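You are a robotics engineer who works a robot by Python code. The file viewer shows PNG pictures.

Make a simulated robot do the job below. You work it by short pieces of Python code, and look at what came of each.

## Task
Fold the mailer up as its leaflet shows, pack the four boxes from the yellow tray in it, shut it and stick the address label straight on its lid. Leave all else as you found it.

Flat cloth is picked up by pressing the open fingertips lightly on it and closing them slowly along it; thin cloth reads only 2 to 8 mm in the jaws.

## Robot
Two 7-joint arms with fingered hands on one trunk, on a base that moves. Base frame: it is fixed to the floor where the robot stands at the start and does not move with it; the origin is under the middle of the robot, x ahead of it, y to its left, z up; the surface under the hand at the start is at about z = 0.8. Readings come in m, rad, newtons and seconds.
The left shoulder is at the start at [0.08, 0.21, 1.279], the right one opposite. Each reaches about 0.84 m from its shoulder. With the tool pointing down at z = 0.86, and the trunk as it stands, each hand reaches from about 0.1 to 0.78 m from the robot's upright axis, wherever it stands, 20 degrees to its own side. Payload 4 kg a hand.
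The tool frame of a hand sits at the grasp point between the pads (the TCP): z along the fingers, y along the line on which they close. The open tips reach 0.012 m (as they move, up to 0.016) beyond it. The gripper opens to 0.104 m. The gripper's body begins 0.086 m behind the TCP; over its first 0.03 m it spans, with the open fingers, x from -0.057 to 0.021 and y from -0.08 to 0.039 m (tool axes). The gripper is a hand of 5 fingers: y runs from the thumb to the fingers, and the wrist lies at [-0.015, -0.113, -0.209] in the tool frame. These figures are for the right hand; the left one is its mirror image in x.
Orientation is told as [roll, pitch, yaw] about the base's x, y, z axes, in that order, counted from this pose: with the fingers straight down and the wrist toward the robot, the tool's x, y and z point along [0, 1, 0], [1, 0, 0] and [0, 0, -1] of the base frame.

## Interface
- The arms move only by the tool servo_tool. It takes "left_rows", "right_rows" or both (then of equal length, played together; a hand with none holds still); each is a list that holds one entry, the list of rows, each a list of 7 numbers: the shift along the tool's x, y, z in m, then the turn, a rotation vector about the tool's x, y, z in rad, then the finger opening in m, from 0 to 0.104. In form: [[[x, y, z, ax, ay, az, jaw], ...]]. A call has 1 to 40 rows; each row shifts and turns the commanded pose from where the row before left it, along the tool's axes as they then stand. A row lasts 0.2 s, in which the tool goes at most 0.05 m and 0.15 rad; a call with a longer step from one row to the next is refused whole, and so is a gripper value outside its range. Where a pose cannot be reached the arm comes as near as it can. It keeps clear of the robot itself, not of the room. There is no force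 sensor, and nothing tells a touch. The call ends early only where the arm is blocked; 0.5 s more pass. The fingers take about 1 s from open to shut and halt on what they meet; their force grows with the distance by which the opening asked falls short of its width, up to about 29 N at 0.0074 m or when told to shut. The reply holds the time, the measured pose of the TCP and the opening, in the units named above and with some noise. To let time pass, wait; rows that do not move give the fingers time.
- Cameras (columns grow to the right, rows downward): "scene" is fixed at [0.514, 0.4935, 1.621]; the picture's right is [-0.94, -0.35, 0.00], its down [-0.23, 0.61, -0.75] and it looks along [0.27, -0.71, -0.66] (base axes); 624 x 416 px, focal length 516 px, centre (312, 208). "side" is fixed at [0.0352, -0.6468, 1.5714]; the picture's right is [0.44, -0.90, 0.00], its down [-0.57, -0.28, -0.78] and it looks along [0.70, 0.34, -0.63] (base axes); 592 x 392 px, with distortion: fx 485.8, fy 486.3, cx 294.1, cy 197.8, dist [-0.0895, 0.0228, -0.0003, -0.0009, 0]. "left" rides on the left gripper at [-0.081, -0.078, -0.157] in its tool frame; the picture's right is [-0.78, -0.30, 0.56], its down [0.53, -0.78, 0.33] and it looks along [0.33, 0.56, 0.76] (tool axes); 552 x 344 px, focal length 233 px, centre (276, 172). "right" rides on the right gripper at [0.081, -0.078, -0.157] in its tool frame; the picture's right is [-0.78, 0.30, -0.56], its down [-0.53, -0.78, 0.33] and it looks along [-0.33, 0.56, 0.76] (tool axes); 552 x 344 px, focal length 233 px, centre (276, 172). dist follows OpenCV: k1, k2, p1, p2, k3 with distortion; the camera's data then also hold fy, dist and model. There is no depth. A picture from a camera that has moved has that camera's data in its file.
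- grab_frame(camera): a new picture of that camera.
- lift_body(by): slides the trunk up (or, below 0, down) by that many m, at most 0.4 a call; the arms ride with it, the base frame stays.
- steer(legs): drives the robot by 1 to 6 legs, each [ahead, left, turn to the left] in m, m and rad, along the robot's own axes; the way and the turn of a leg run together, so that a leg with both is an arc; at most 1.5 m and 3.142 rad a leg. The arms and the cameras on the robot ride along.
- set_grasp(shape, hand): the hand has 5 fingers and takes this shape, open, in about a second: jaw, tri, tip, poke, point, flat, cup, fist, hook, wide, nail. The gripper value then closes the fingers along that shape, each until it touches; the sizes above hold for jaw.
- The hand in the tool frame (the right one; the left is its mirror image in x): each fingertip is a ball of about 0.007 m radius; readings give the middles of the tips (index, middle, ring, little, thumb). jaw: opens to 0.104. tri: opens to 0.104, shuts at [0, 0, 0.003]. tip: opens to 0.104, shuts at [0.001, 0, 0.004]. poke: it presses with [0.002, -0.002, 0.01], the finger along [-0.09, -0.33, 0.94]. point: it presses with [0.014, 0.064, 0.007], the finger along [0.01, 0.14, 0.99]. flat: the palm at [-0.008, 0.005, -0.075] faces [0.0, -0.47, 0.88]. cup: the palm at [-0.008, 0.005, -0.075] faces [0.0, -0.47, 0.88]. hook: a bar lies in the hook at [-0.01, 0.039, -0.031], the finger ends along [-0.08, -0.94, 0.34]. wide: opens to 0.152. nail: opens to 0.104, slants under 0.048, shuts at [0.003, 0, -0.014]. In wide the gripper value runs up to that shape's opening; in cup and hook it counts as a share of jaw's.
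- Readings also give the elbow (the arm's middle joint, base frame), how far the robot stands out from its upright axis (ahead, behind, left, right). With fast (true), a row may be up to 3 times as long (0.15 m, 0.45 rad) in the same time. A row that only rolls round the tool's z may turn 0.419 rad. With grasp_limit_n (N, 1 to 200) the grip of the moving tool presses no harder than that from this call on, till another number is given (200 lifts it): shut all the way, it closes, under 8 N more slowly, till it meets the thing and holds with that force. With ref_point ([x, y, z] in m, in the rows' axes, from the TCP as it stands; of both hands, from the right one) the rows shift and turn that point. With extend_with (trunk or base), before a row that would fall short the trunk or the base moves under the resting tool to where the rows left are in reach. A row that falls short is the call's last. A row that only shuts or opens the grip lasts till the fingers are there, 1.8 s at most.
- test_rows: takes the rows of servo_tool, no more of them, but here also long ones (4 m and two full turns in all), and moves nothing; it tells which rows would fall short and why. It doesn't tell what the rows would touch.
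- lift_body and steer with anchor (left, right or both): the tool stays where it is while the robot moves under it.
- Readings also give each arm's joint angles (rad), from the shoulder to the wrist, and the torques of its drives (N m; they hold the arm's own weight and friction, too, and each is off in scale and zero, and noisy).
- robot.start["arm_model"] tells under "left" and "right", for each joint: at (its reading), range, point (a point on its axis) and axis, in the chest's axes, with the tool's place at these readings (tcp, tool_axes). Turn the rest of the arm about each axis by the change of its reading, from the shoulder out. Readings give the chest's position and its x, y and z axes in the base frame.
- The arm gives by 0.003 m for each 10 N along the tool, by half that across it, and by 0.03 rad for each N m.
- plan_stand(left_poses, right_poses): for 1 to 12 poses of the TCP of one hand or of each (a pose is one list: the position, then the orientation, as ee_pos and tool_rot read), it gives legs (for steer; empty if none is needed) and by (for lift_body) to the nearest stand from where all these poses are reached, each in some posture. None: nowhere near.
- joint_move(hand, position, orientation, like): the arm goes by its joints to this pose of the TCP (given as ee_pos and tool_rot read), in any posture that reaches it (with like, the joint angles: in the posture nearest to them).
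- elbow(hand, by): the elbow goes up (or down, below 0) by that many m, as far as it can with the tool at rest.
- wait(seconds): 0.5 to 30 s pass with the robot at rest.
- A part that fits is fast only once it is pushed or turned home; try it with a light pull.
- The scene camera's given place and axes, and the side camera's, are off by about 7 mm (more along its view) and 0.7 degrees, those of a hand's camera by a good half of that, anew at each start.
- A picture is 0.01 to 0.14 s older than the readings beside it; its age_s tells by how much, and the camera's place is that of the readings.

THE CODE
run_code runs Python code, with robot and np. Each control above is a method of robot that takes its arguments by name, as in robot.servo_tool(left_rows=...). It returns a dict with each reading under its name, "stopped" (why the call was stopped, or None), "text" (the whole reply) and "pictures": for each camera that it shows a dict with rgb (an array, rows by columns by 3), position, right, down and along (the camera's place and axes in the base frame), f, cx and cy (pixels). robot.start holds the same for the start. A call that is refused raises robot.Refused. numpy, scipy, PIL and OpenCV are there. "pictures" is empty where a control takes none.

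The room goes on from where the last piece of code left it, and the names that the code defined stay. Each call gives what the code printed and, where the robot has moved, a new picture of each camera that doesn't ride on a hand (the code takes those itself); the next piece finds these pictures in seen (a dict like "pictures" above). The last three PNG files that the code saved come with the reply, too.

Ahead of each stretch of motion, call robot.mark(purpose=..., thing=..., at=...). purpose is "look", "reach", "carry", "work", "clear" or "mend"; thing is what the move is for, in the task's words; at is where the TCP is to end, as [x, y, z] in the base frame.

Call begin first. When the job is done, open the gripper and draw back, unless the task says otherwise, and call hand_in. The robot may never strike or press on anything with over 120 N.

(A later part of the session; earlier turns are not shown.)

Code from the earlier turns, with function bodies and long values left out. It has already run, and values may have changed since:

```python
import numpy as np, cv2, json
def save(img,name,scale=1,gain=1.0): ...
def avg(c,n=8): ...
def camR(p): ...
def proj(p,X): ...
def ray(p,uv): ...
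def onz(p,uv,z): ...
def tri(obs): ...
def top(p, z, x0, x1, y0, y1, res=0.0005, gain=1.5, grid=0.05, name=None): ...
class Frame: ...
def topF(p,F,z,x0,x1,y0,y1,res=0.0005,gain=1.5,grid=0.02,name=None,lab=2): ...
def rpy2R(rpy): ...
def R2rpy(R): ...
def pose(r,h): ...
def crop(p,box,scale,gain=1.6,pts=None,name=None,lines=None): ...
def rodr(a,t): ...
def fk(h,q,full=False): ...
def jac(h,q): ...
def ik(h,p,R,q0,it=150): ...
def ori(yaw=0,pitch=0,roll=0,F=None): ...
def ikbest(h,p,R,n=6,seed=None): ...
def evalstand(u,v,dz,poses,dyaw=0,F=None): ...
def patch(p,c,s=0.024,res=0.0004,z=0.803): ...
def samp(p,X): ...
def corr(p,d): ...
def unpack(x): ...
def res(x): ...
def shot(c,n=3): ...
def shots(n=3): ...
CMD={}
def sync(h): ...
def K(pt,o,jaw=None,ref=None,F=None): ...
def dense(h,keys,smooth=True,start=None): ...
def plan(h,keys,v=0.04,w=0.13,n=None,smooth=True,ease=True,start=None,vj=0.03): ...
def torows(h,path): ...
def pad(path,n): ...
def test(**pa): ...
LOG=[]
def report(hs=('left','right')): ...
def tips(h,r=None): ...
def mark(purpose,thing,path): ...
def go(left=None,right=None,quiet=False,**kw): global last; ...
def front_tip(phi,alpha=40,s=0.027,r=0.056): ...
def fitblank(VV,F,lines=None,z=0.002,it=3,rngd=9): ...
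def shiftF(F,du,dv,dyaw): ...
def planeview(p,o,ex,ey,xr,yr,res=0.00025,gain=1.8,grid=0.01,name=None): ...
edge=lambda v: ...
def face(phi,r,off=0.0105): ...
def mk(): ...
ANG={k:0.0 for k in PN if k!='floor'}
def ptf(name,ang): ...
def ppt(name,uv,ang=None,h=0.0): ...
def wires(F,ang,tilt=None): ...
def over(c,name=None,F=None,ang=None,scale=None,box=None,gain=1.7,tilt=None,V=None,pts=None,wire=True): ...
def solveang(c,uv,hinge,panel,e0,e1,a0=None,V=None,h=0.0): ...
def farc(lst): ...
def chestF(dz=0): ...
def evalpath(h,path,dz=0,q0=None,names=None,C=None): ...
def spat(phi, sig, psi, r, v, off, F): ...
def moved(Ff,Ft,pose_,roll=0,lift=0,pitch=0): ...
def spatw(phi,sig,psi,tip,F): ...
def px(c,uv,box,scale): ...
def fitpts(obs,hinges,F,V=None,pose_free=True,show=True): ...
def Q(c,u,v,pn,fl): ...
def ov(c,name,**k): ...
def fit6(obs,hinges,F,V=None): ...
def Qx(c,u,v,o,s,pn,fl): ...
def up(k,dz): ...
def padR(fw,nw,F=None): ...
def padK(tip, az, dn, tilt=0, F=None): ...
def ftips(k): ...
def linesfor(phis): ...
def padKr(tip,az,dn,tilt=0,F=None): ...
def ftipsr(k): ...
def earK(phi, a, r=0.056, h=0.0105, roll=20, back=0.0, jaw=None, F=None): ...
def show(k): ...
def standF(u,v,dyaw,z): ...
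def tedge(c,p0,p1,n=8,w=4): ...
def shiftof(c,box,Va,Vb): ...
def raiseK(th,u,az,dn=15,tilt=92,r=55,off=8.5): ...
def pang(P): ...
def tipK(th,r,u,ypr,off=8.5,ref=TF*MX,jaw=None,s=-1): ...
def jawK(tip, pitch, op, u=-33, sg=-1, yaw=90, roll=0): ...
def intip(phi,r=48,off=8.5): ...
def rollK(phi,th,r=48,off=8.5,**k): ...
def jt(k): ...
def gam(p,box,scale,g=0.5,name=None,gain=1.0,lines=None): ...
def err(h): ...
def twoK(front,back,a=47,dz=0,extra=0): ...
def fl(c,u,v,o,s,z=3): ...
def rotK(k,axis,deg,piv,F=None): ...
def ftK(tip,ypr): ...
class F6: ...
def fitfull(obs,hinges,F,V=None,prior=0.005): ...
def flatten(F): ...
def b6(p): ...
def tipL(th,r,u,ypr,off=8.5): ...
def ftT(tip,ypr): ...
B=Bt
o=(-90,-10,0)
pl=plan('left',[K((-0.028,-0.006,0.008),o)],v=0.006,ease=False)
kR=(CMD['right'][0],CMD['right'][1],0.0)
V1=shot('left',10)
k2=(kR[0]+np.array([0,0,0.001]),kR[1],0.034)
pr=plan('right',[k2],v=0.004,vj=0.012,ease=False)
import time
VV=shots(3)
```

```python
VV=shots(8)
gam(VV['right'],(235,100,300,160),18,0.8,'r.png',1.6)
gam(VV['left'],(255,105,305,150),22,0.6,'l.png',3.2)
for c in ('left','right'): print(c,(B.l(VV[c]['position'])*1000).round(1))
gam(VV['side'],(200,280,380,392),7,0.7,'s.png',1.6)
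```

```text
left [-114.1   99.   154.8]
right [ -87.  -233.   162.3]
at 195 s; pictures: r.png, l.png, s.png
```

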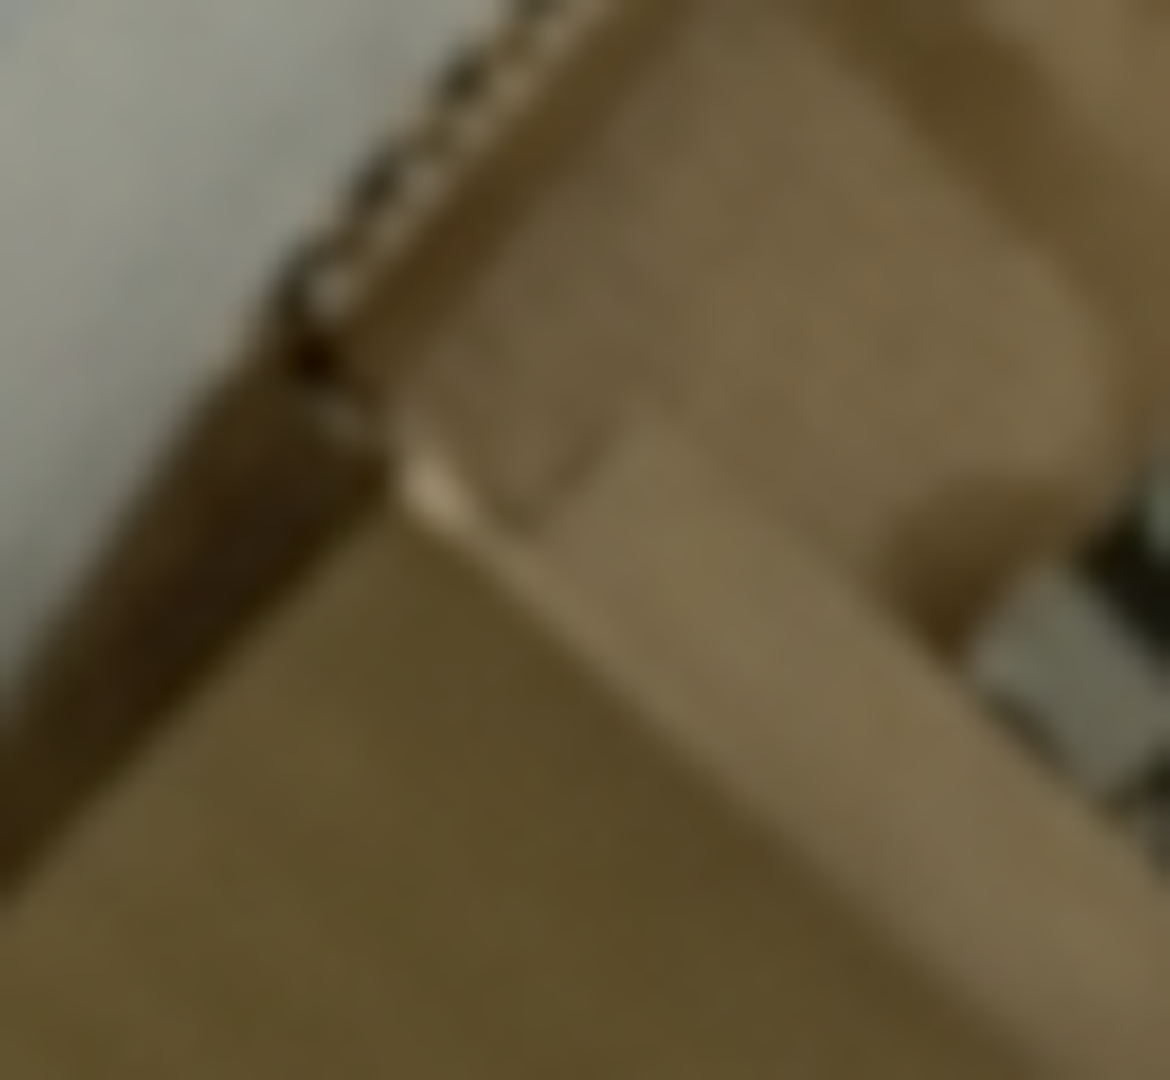

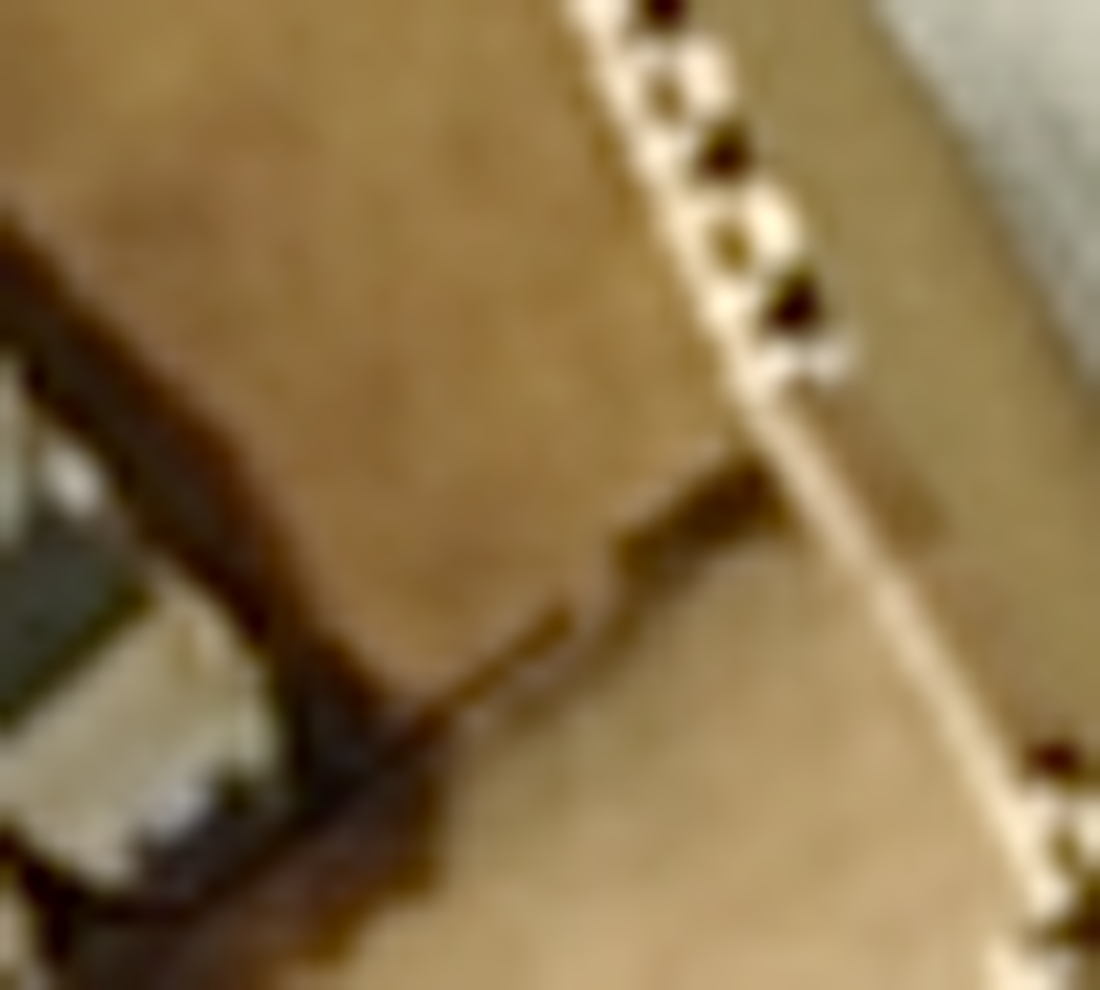

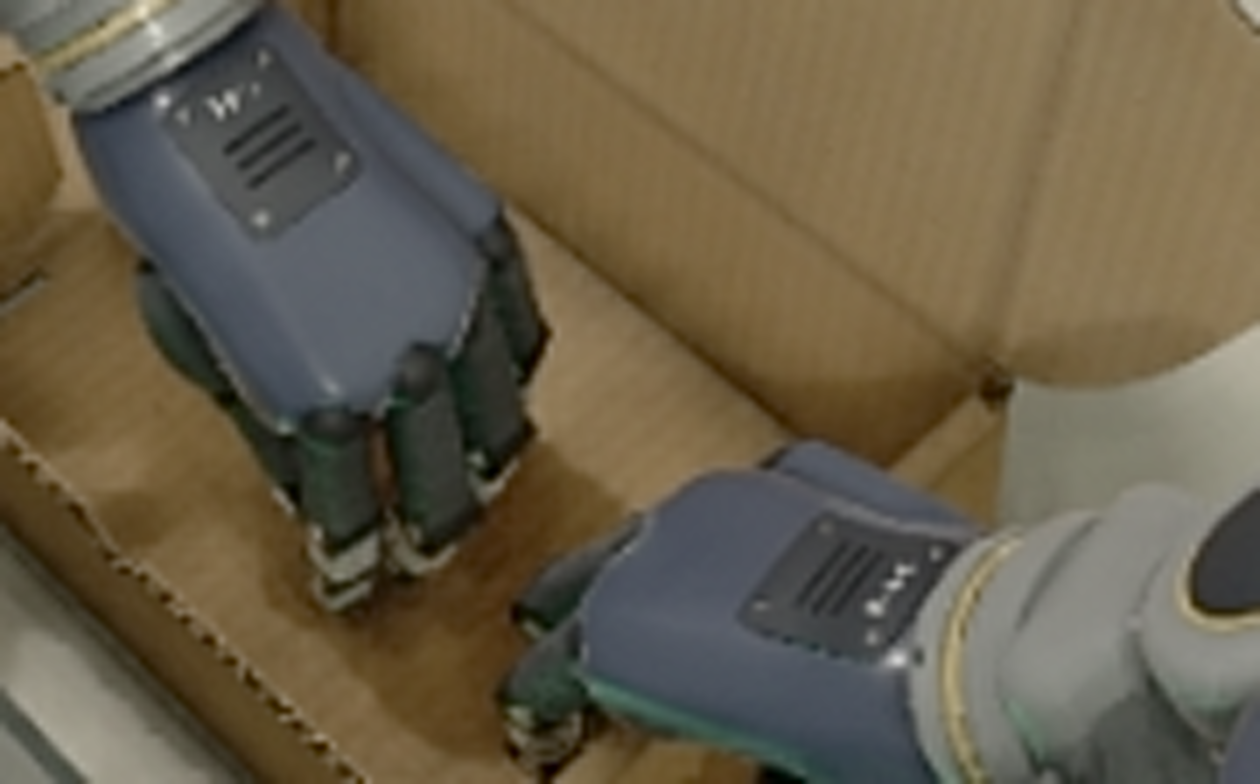

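```python
import glob
for r in LOG[-12:]:
    p,R=pose(r,'right'); pl,_=pose(r,'left')
    print(round(r['clock'],1),r['stopped'],'R',(B.l(p)*1000).round(1),np.degrees(R2rpy(B.R.T@R))[::-1].round(1),'gap',r['right_finger_gap'],'tips',(B.l(tips('right',r))*1000).round(0)[[0,1,4]].tolist(),'tau',r['right_joint torques'],'L z',(B.l(pl)*1000).round(1)[2])
print(sorted(glob.glob('*.png')))
C=chestF(); print('B in chest',C.l(B.o))
```

```text
164.0 None R [ -60.3 -115.7   38.3] [90.5 -9.2 -0.3] gap 0.0146 tips [[-63.0, -103.0, 37.0], [-50.0, -103.0, 39.0], [-59.0, -124.0, 37.0]] tau [-0.89, 7.91, 2.72, 0.3, -0.36, 0.64, -0.07] L z 70.4
168.6 None R [ -45.3 -116.2   65.7] [87.9 -8.8 15.9] gap 0.0099 tips [[-49.0, -104.0, 65.0], [-35.0, -106.0, 63.0], [-47.0, -124.0, 64.0]] tau [-0.48, 9.92, 4.9, 2.48, 0.8, -0.08, 0.03] L z 51.2
171.7 None R [ -45.5 -115.1   66.7] [87.7 -8.5 16. ] gap 0.0101 tips [[-48.0, -105.0, 66.0], [-35.0, -106.0, 65.0], [-44.0, -123.0, 63.0]] tau [-0.31, 10.4, 5.62, 2.34, 0.91, 0.28, 0.05] L z 40.8
174.8 None R [ -45.5 -115.6   66.5] [87.5 -8.5 16. ] gap 0.0094 tips [[-47.0, -106.0, 66.0], [-34.0, -107.0, 64.0], [-45.0, -125.0, 63.0]] tau [-0.41, 10.64, 5.0, 2.47, 0.74, 0.14, 0.01] L z -27.5
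177.0 None R [ -57.6 -113.1   39.3] [89.2 -2.2  1.1] gap 0.0073 tips [[-64.0, -105.0, 37.0], [-45.0, -106.0, 39.0], [-56.0, -123.0, 35.0]] tau [-1.69, 7.26, 0.21, 0.83, -0.56, -0.09, -0.07] L z 26.5
178.9 None R [ -59.3 -113.6   37.6] [89.6 -1.9  1.3] gap 0.0391 tips [[-64.0, -86.0, 35.0], [-48.0, -88.0, 36.0], [-60.0, -143.0, 34.0]] tau [-0.57, 9.48, 4.66, 2.25, 0.37, 0.26, -0.02] L z -18.8
182.5 None R [ -55.3 -119.4   21.9] [ 88.1 -10.4  -0.3] gap 0.0223 tips [[-60.0, -102.0, 22.0], [-44.0, -101.0, 23.0], [-56.0, -127.0, 22.0]] tau [-0.69, 7.92, 2.34, 0.47, -0.47, 0.67, -0.02] L z -19.8
183.8 None R [ -53.6 -119.1   25.2] [ 87.9 -11.1  -0.2] gap 0.0181 tips [[-57.0, -101.0, 25.0], [-42.0, -103.0, 26.0], [-56.0, -126.0, 23.0]] tau [-0.72, 8.86, 4.45, 3.95, 0.53, 0.26, 0.07] L z -19.6
186.3 None R [ -25.9 -126.6   22.1] [98.8 -8.   0. ] gap 0.0155 tips [[-35.0, -113.0, 21.0], [-17.0, -112.0, 22.0], [-26.0, -130.0, 22.0]] tau [-0.64, 9.22, 4.47, 1.76, 0.35, 0.24, -0.11] L z 58.7
191.2 None R [ -25.9 -126.6   22.5] [98.9 -8.2  0. ] gap 0.0139 tips [[-32.0, -112.0, 21.0], [-17.0, -111.0, 22.0], [-25.0, -131.0, 22.0]] tau [-0.26, 9.77, 3.83, 1.66, 0.16, 0.23, -0.01] L z 20.4
193.4 None R [ -23.8 -127.9   20.4] [98.9 -8.6 -0.1] gap 0.0142 tips [[-33.0, -114.0, 20.0], [-15.0, -112.0, 21.0], [-24.0, -132.0, 21.0]] tau [-1.63, 5.6, -0.39, -0.31, -1.06, 0.18, -0.14] L z 13.1
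194.8 None R [ -24.2 -126.9   18. ] [98.8 -8.2  0.2] gap 0.0287 tips [[-34.0, -103.0, 17.0], [-15.0, -102.0, 18.0], [-24.0, -140.0, 15.0]] tau [0.16, 10.31, 4.06, 2.85, 0.44, -0.05, 0.08] L z 11.8
['a.png', 'b.png', 'c.png', 'l.png', 'leaf.png', 'left.png', 'r.png', 'right.png', 's.png', 'scene.png', 'side.png', 'top_left.png', 'top_right.png', 'top_scene.png', 'top_side.png']
B in chest [ 0.42811213  0.02877819 -0.4787    ]
at 195 s; pictures: none, as the robot has not moved
```

```python
kR=K((0.012,-0.126,0.027),(98.5,-8.5,0),jaw=0.0)
pr=plan('right',[K((-0.012,-0.126,0.027),(98.5,-8.5,0),jaw=0.034),K((0.012,-0.126,0.027),(98.5,-8.5,0),jaw=0.030)],v=0.018)
pr+=[(kR[0],kR[1],0.0)]*3
test(right=pr)
mark('work','right inner panel of the mailer',pr); go(right=pr)
time.sleep(1.5)
VV=shots(4)
print((B.l(tips('right'))*1000).round(1))
gam(VV['left'],(225,40,320,165),9,0.6,'l.png',3.0)
ov('right','r.png')
```

```text
right 7 every row is in reach
t 198.7 chest z 1.2787
left tcp [-29.4  -8.1  11.8] ypr [-90.1 -10.3  -0.1] err [-1.4 -2.1  3.8] [-0.3  0.1 -0.1] gap 0.0001 q [ 0.74  0.98 -1.97  1.38  1.9  -0.64 -1.3 ] tau [0.16, 4.38, -0.3, -0.03, -1.29, -0.04, -0.4]
right tcp [  12.5 -129.2   23.5] ypr [98.6 -8.4 -0.1] err [ 0.5 -3.2 -3.5] [-0.1 -0.1  0.1] gap 0.0115 q [ 0.76  1.07 -1.9   1.18  2.1  -0.94 -1.62] tau [-1.73, 10.88, 6.09, 3.8, 1.58, 0.04, 0.07]
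[[   5.2 -113.    22.9]
 [  20.8 -112.7   23. ]
 [  37.1 -110.6   26.5]
 [  52.  -110.3   37.6]
 [  12.9 -130.7   23.1]]
at 199 s; pictures: scene, side, l.png, r.png
```

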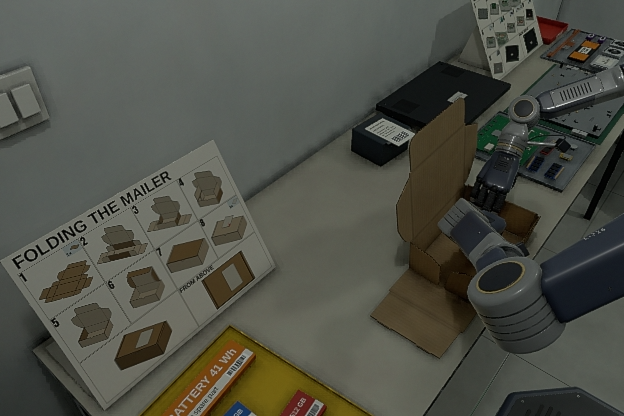

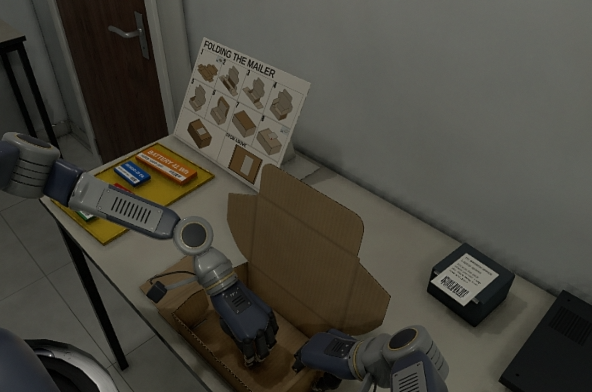

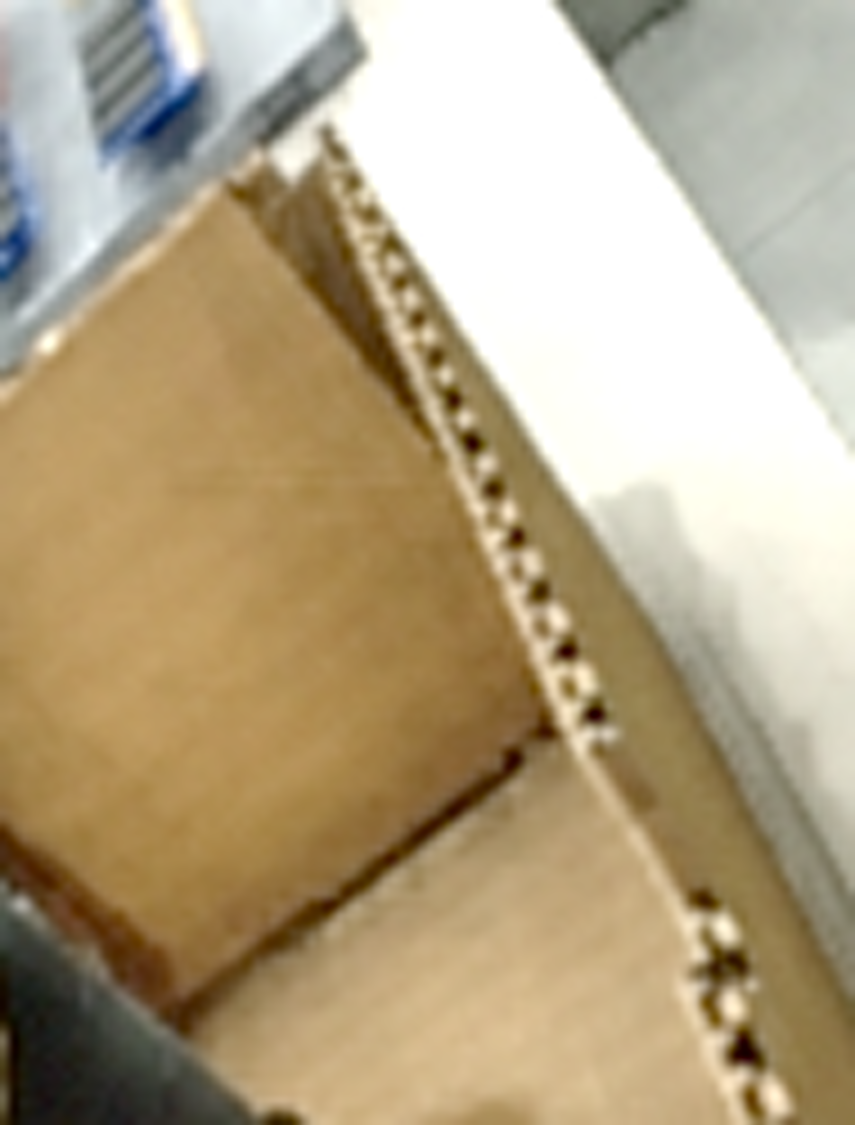

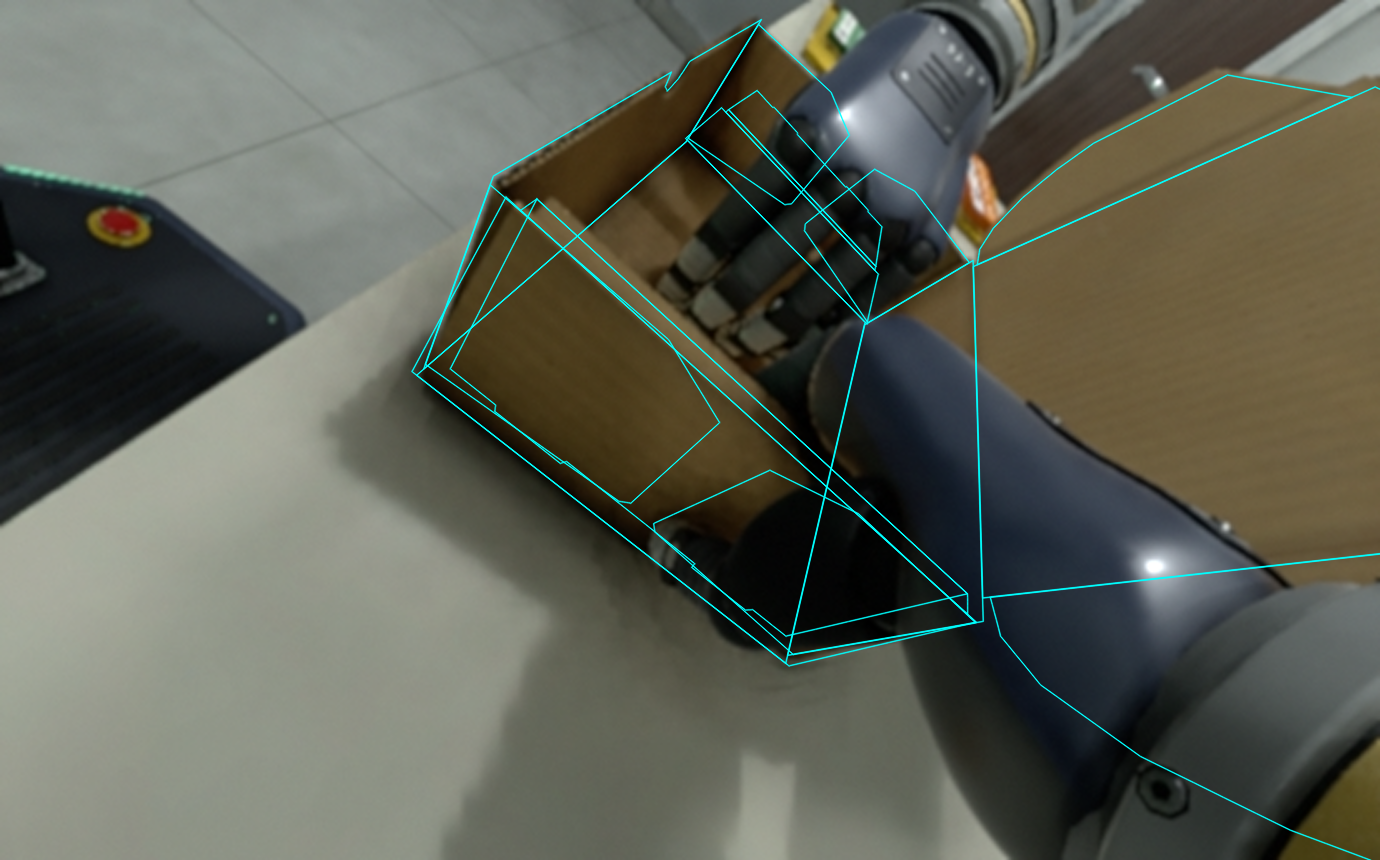

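```python
VV=shots(10)
gam(VV['left'],(240,108,295,160),20,0.55,'l.png',3.2)
gam(VV['left'],(240,108,295,160),20,0.55,'a.png',3.2,lines=wires(B,ANG)+[B.w(np.array([[-60,-117.5,3],[-26,-117.5,3],[-26,-121.8,3],[-60,-121.8,3],[-60,-117.5,3]])/1000)])
gam(VV['right'],(185,60,260,130),15,0.8,'r.png',1.8)
a=np.asarray(VV['left']['rgb'],float).mean(2)
np.set_printoptions(linewidth=220)
print(a[116:152:1,250:290].round().astype(int))
```

```text
[[33 32 32 ... 31 18 53]
 [32 32 32 ... 44 28 38]
 [31 32 32 ... 61 58 47]
 ...
 [10 13 20 ... 46 47 47]
 [13 18 22 ... 47 47 47]
 [17 21 24 ... 47 46 44]]
at 199 s; pictures: l.png, a.png, r.png
```

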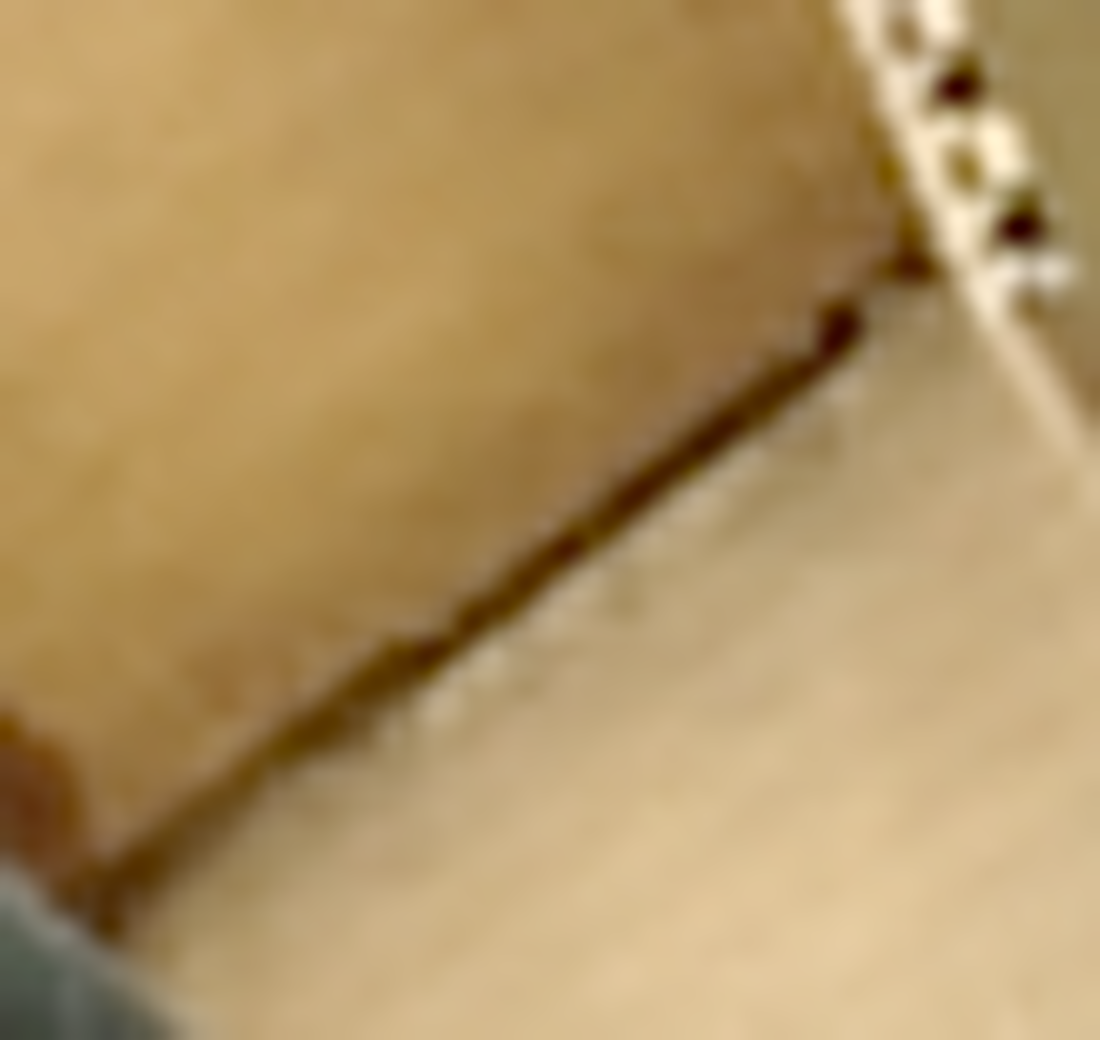

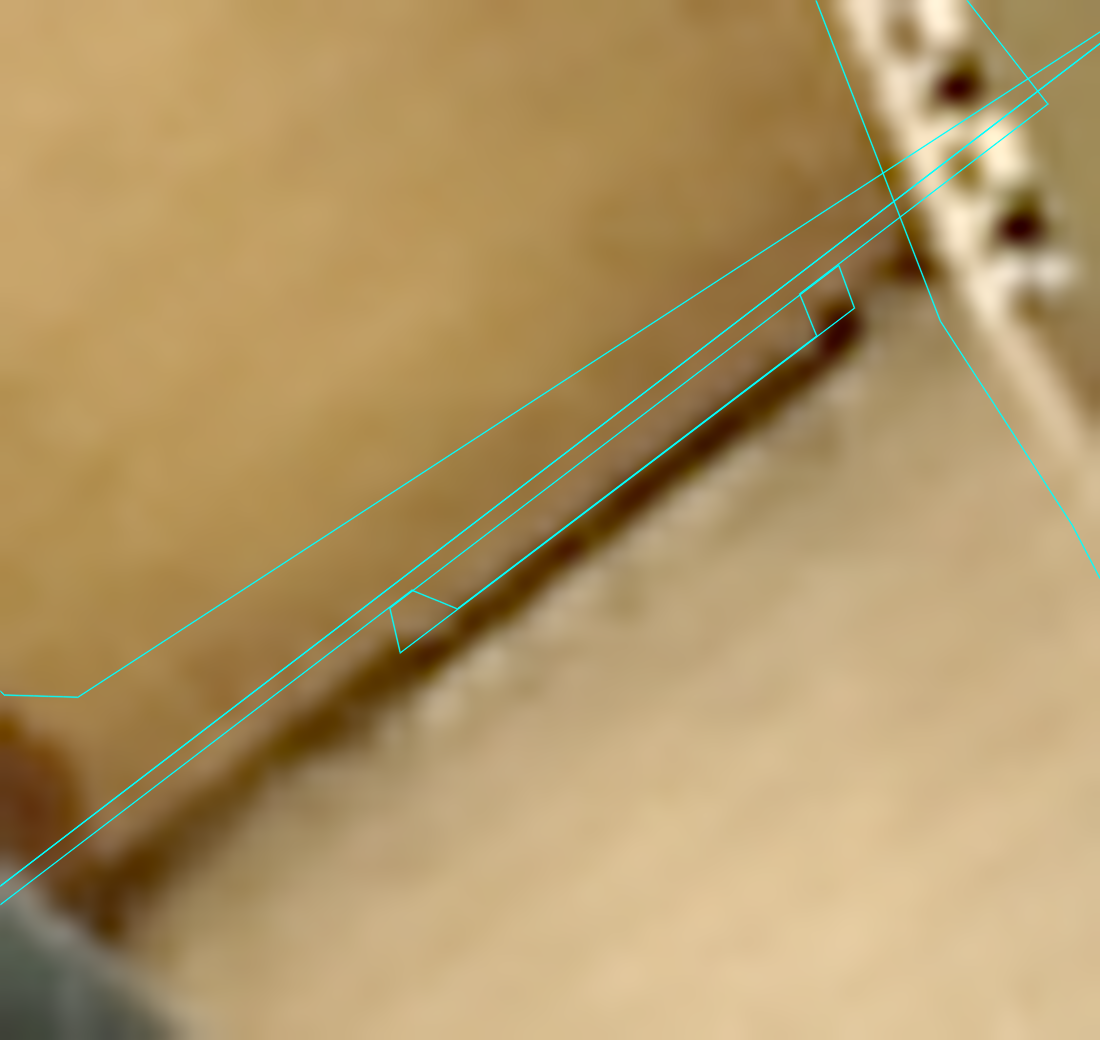

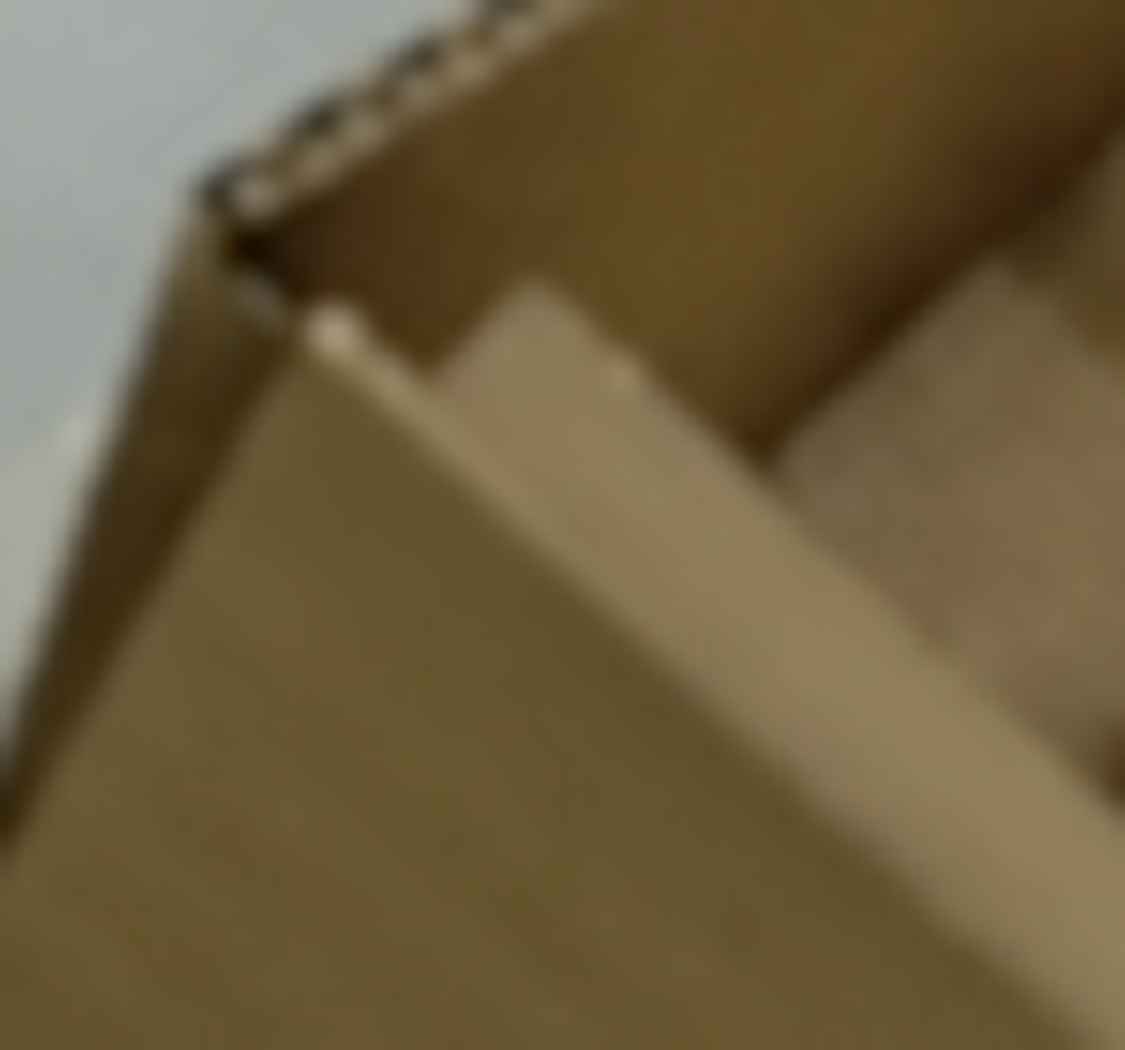

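```python
TIPJ=np.array([-0.006,0.007,0.004])  # left index tip, shut
def lK(tip,ypr): return K(np.array(tip)/1000,ypr,jaw=0.0,ref=TIPJ)
kR2=rotK(K((0.012,-0.127,0.021),(98.5,-8.5,0),jaw=0.0),(1,0,0),3.0,(12,-122,23))
print(np.degrees(R2rpy(B.R.T@kR2[1]))[::-1])
pl=plan('left',[lK((-40,-22,35),(-90,-10,1)),lK((-52,-60,85),(-90,-10,6)),lK((-68,-100,102),(-90,-10,10)),lK((-70,-119.5,94),(-90,-10,10))],v=0.03)
pr=plan('right',[kR2],n=3)
pl2=plan('left',[lK((-70,-119.5,72),(-90,-10,10))],start=pl[-1])
test(left=pl+pl2,right=pr)
r=robot.test_rows(left_rows=[torows('left',pl+pl2)],right_rows=[torows('right',pad(pr,len(pl+pl2)))]); print(r['text'][:400])
```

```text
[ 98.57843112 -11.46675903  -0.45225721]
left 8 every row is in reach
right 3 every row is in reach
every row is in reach
left fingertips at the last pose, as now bent (base frame): [[0.353, -0.45, 0.87], [0.369, -0.454, 0.873], [0.386, -0.461, 0.879], [0.398, -0.464, 0.894], [0.361, -0.451, 0.875]]
right fingertips at the last pose, as now bent (base frame): [[0.428, -0.47, 0.819], [0.444, -0.474, 0.819], [0.459, -0.479, 0.823], [0.473, -0.484, 0.834], [0.43, -0.489, 0.818]]
at 199 s; pictures: scene, side
```

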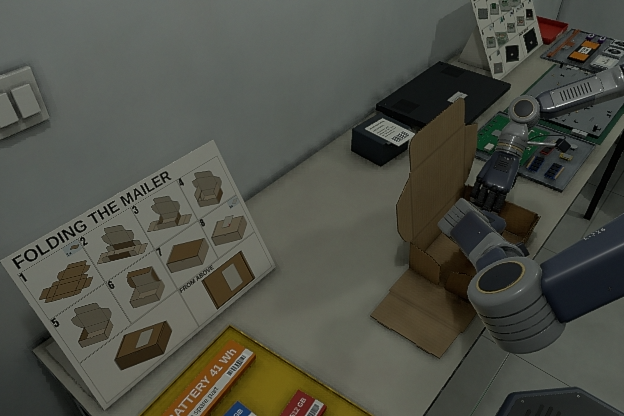

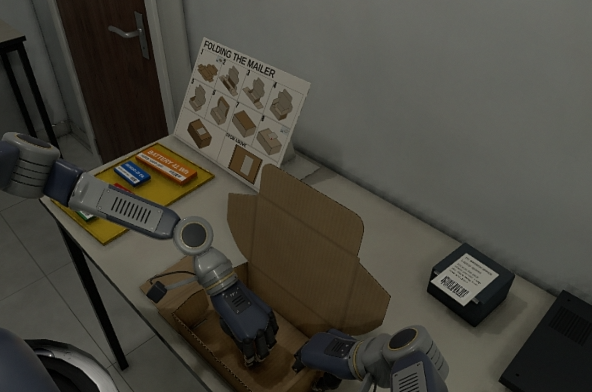

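```python
mark('reach','spine of the right side wall',pl); go(left=pl,right=pr)
time.sleep(0.6); VV=shots(4)
print((B.l(tips('right'))*1000).round(1)); print((B.l(tips('left'))*1000).round(1))
ov('left','l.png'); ov('right','r.png'); ov('scene','c.png')
```

```text
t 200.5 chest z 1.2793
left tcp [ -66.  -114.8   96.8] ypr [-89.9  -9.7   9.7] err [-1.2 -3.  -0.9] [0.3 0.3 0. ] gap 0.0001 q [ 0.48  1.13 -1.98  1.74  0.98 -0.45 -0.14] tau [0.66, 5.12, 4.43, 5.36, -0.05, 1.22, -0.11]
right tcp [  13.  -126.1   23.3] ypr [ 98.3 -11.6  -0.7] err [1.  0.7 2.6] [ 0.2 -0.2 -0.4] gap 0.0116 q [ 0.78  1.03 -1.87  1.15  2.13 -0.96 -1.69] tau [-0.4, 8.88, 2.25, 1.21, -0.18, -0.04, -0.04]
[[   4.9 -109.3   22.5]
 [  20.8 -108.7   24. ]
 [  37.7 -107.6   26.3]
 [  52.6 -108.4   38.5]
 [  12.5 -127.    22. ]]
[[ -72.4 -118.6   92.4]
 [ -57.4 -118.1   96.2]
 [ -38.4 -117.9  101.1]
 [ -25.9 -117.4  116.3]
 [ -64.4 -116.9   97.3]]
at 201 s; pictures: scene, side, l.png, r.png, c.png
```

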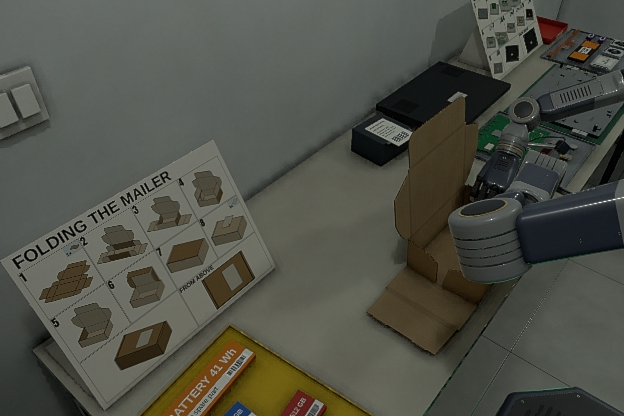

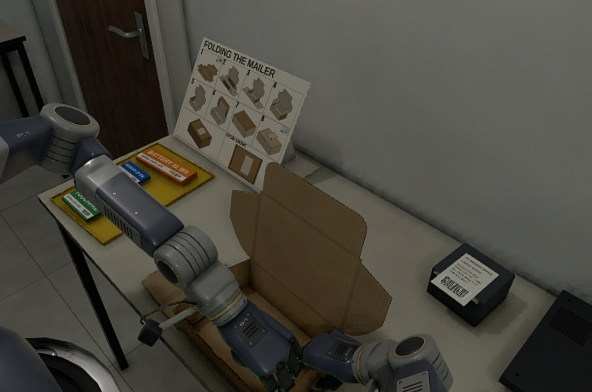

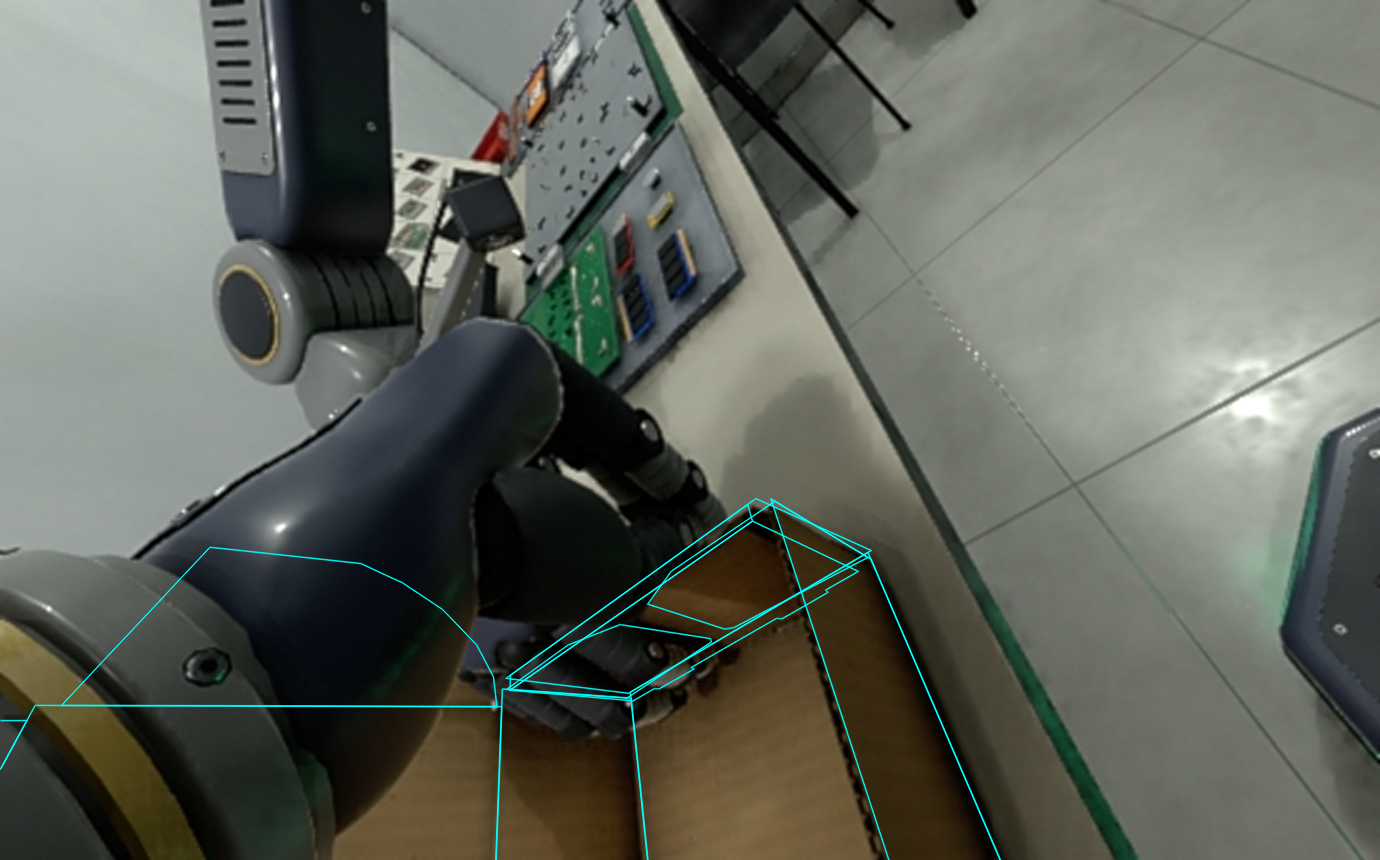

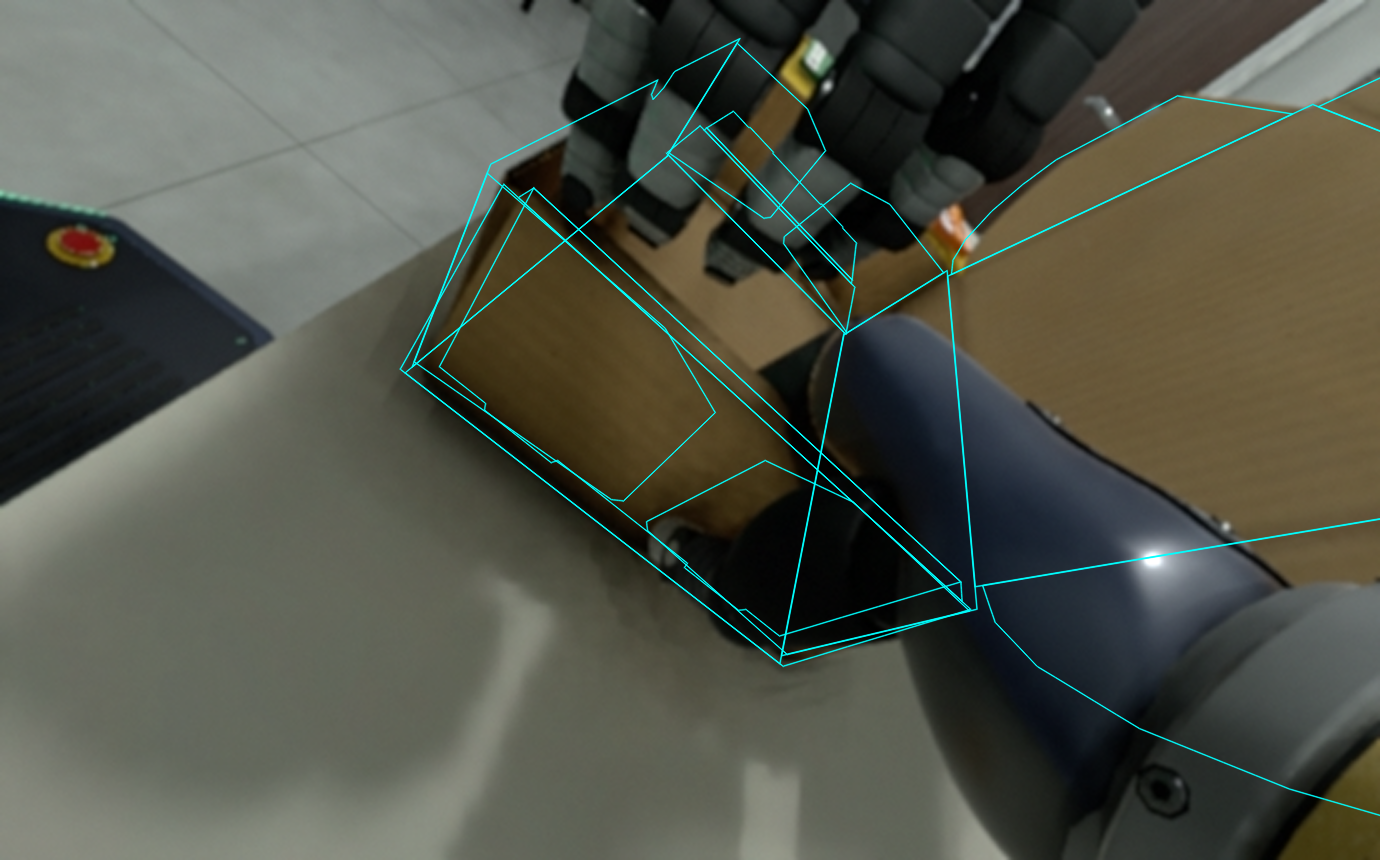

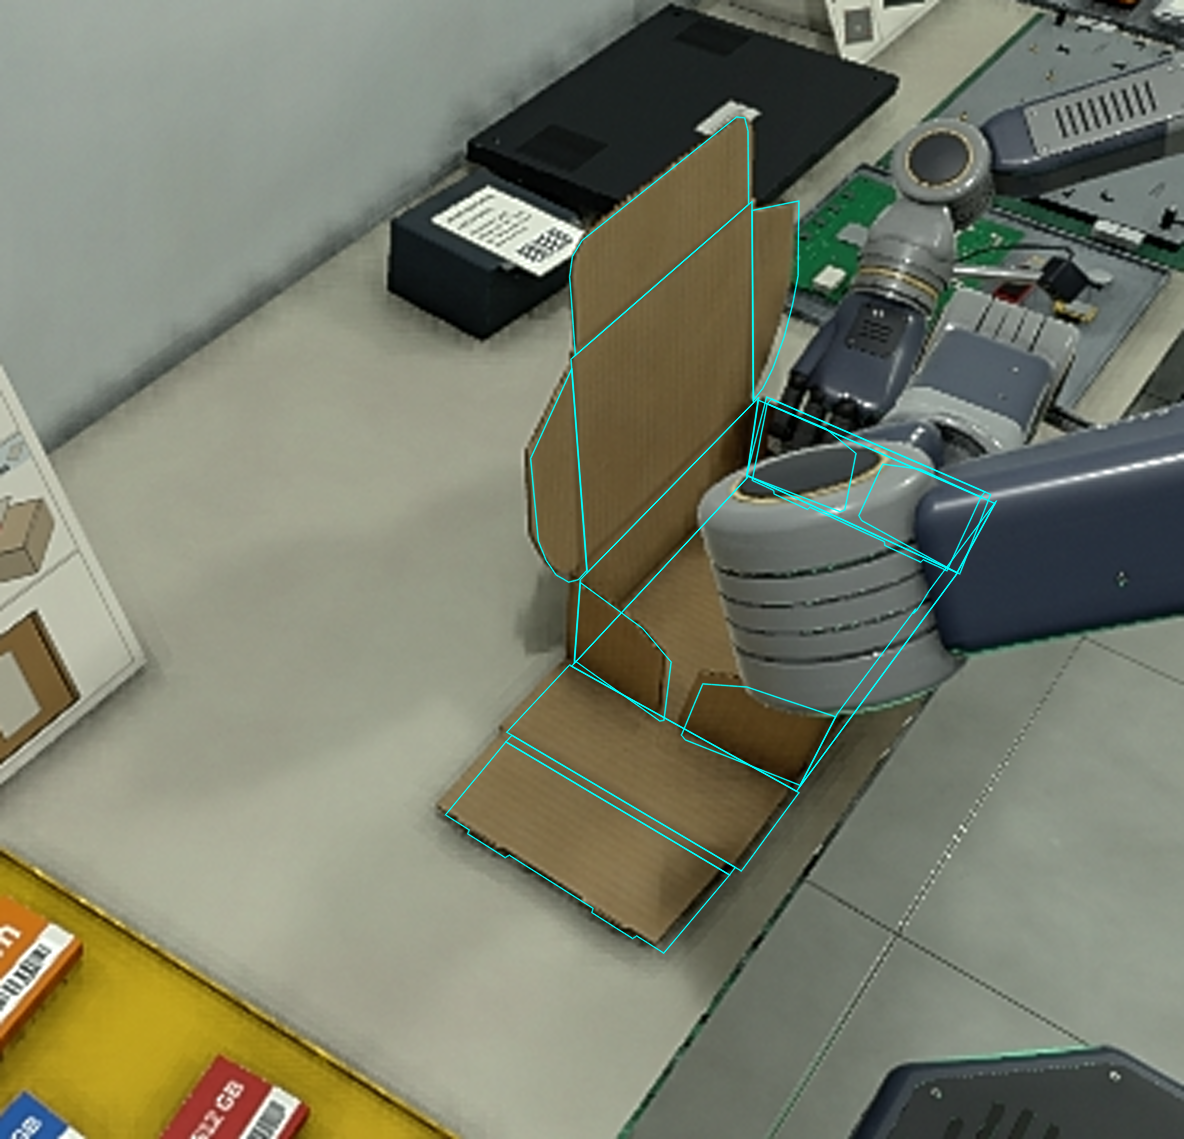

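```python
gam(VV['left'],(255,175,330,250),14,0.6,'l.png',2.6)
gam(VV['right'],(195,50,305,130),11,0.65,'r.png',2.4)
T=tips('left')
for c in ('left','right'): print(c,[proj(VV[c],t).round(1).tolist() for t in T])
```

```text
left [[283.0, 207.4], [268.0, 215.5], [249.8, 224.8], [227.0, 228.1], [272.7, 212.3]]
right [[235.9, 63.0], [260.9, 77.9], [291.7, 96.5], [327.9, 93.7], [253.2, 66.2]]
at 201 s; pictures: l.png, r.png
```

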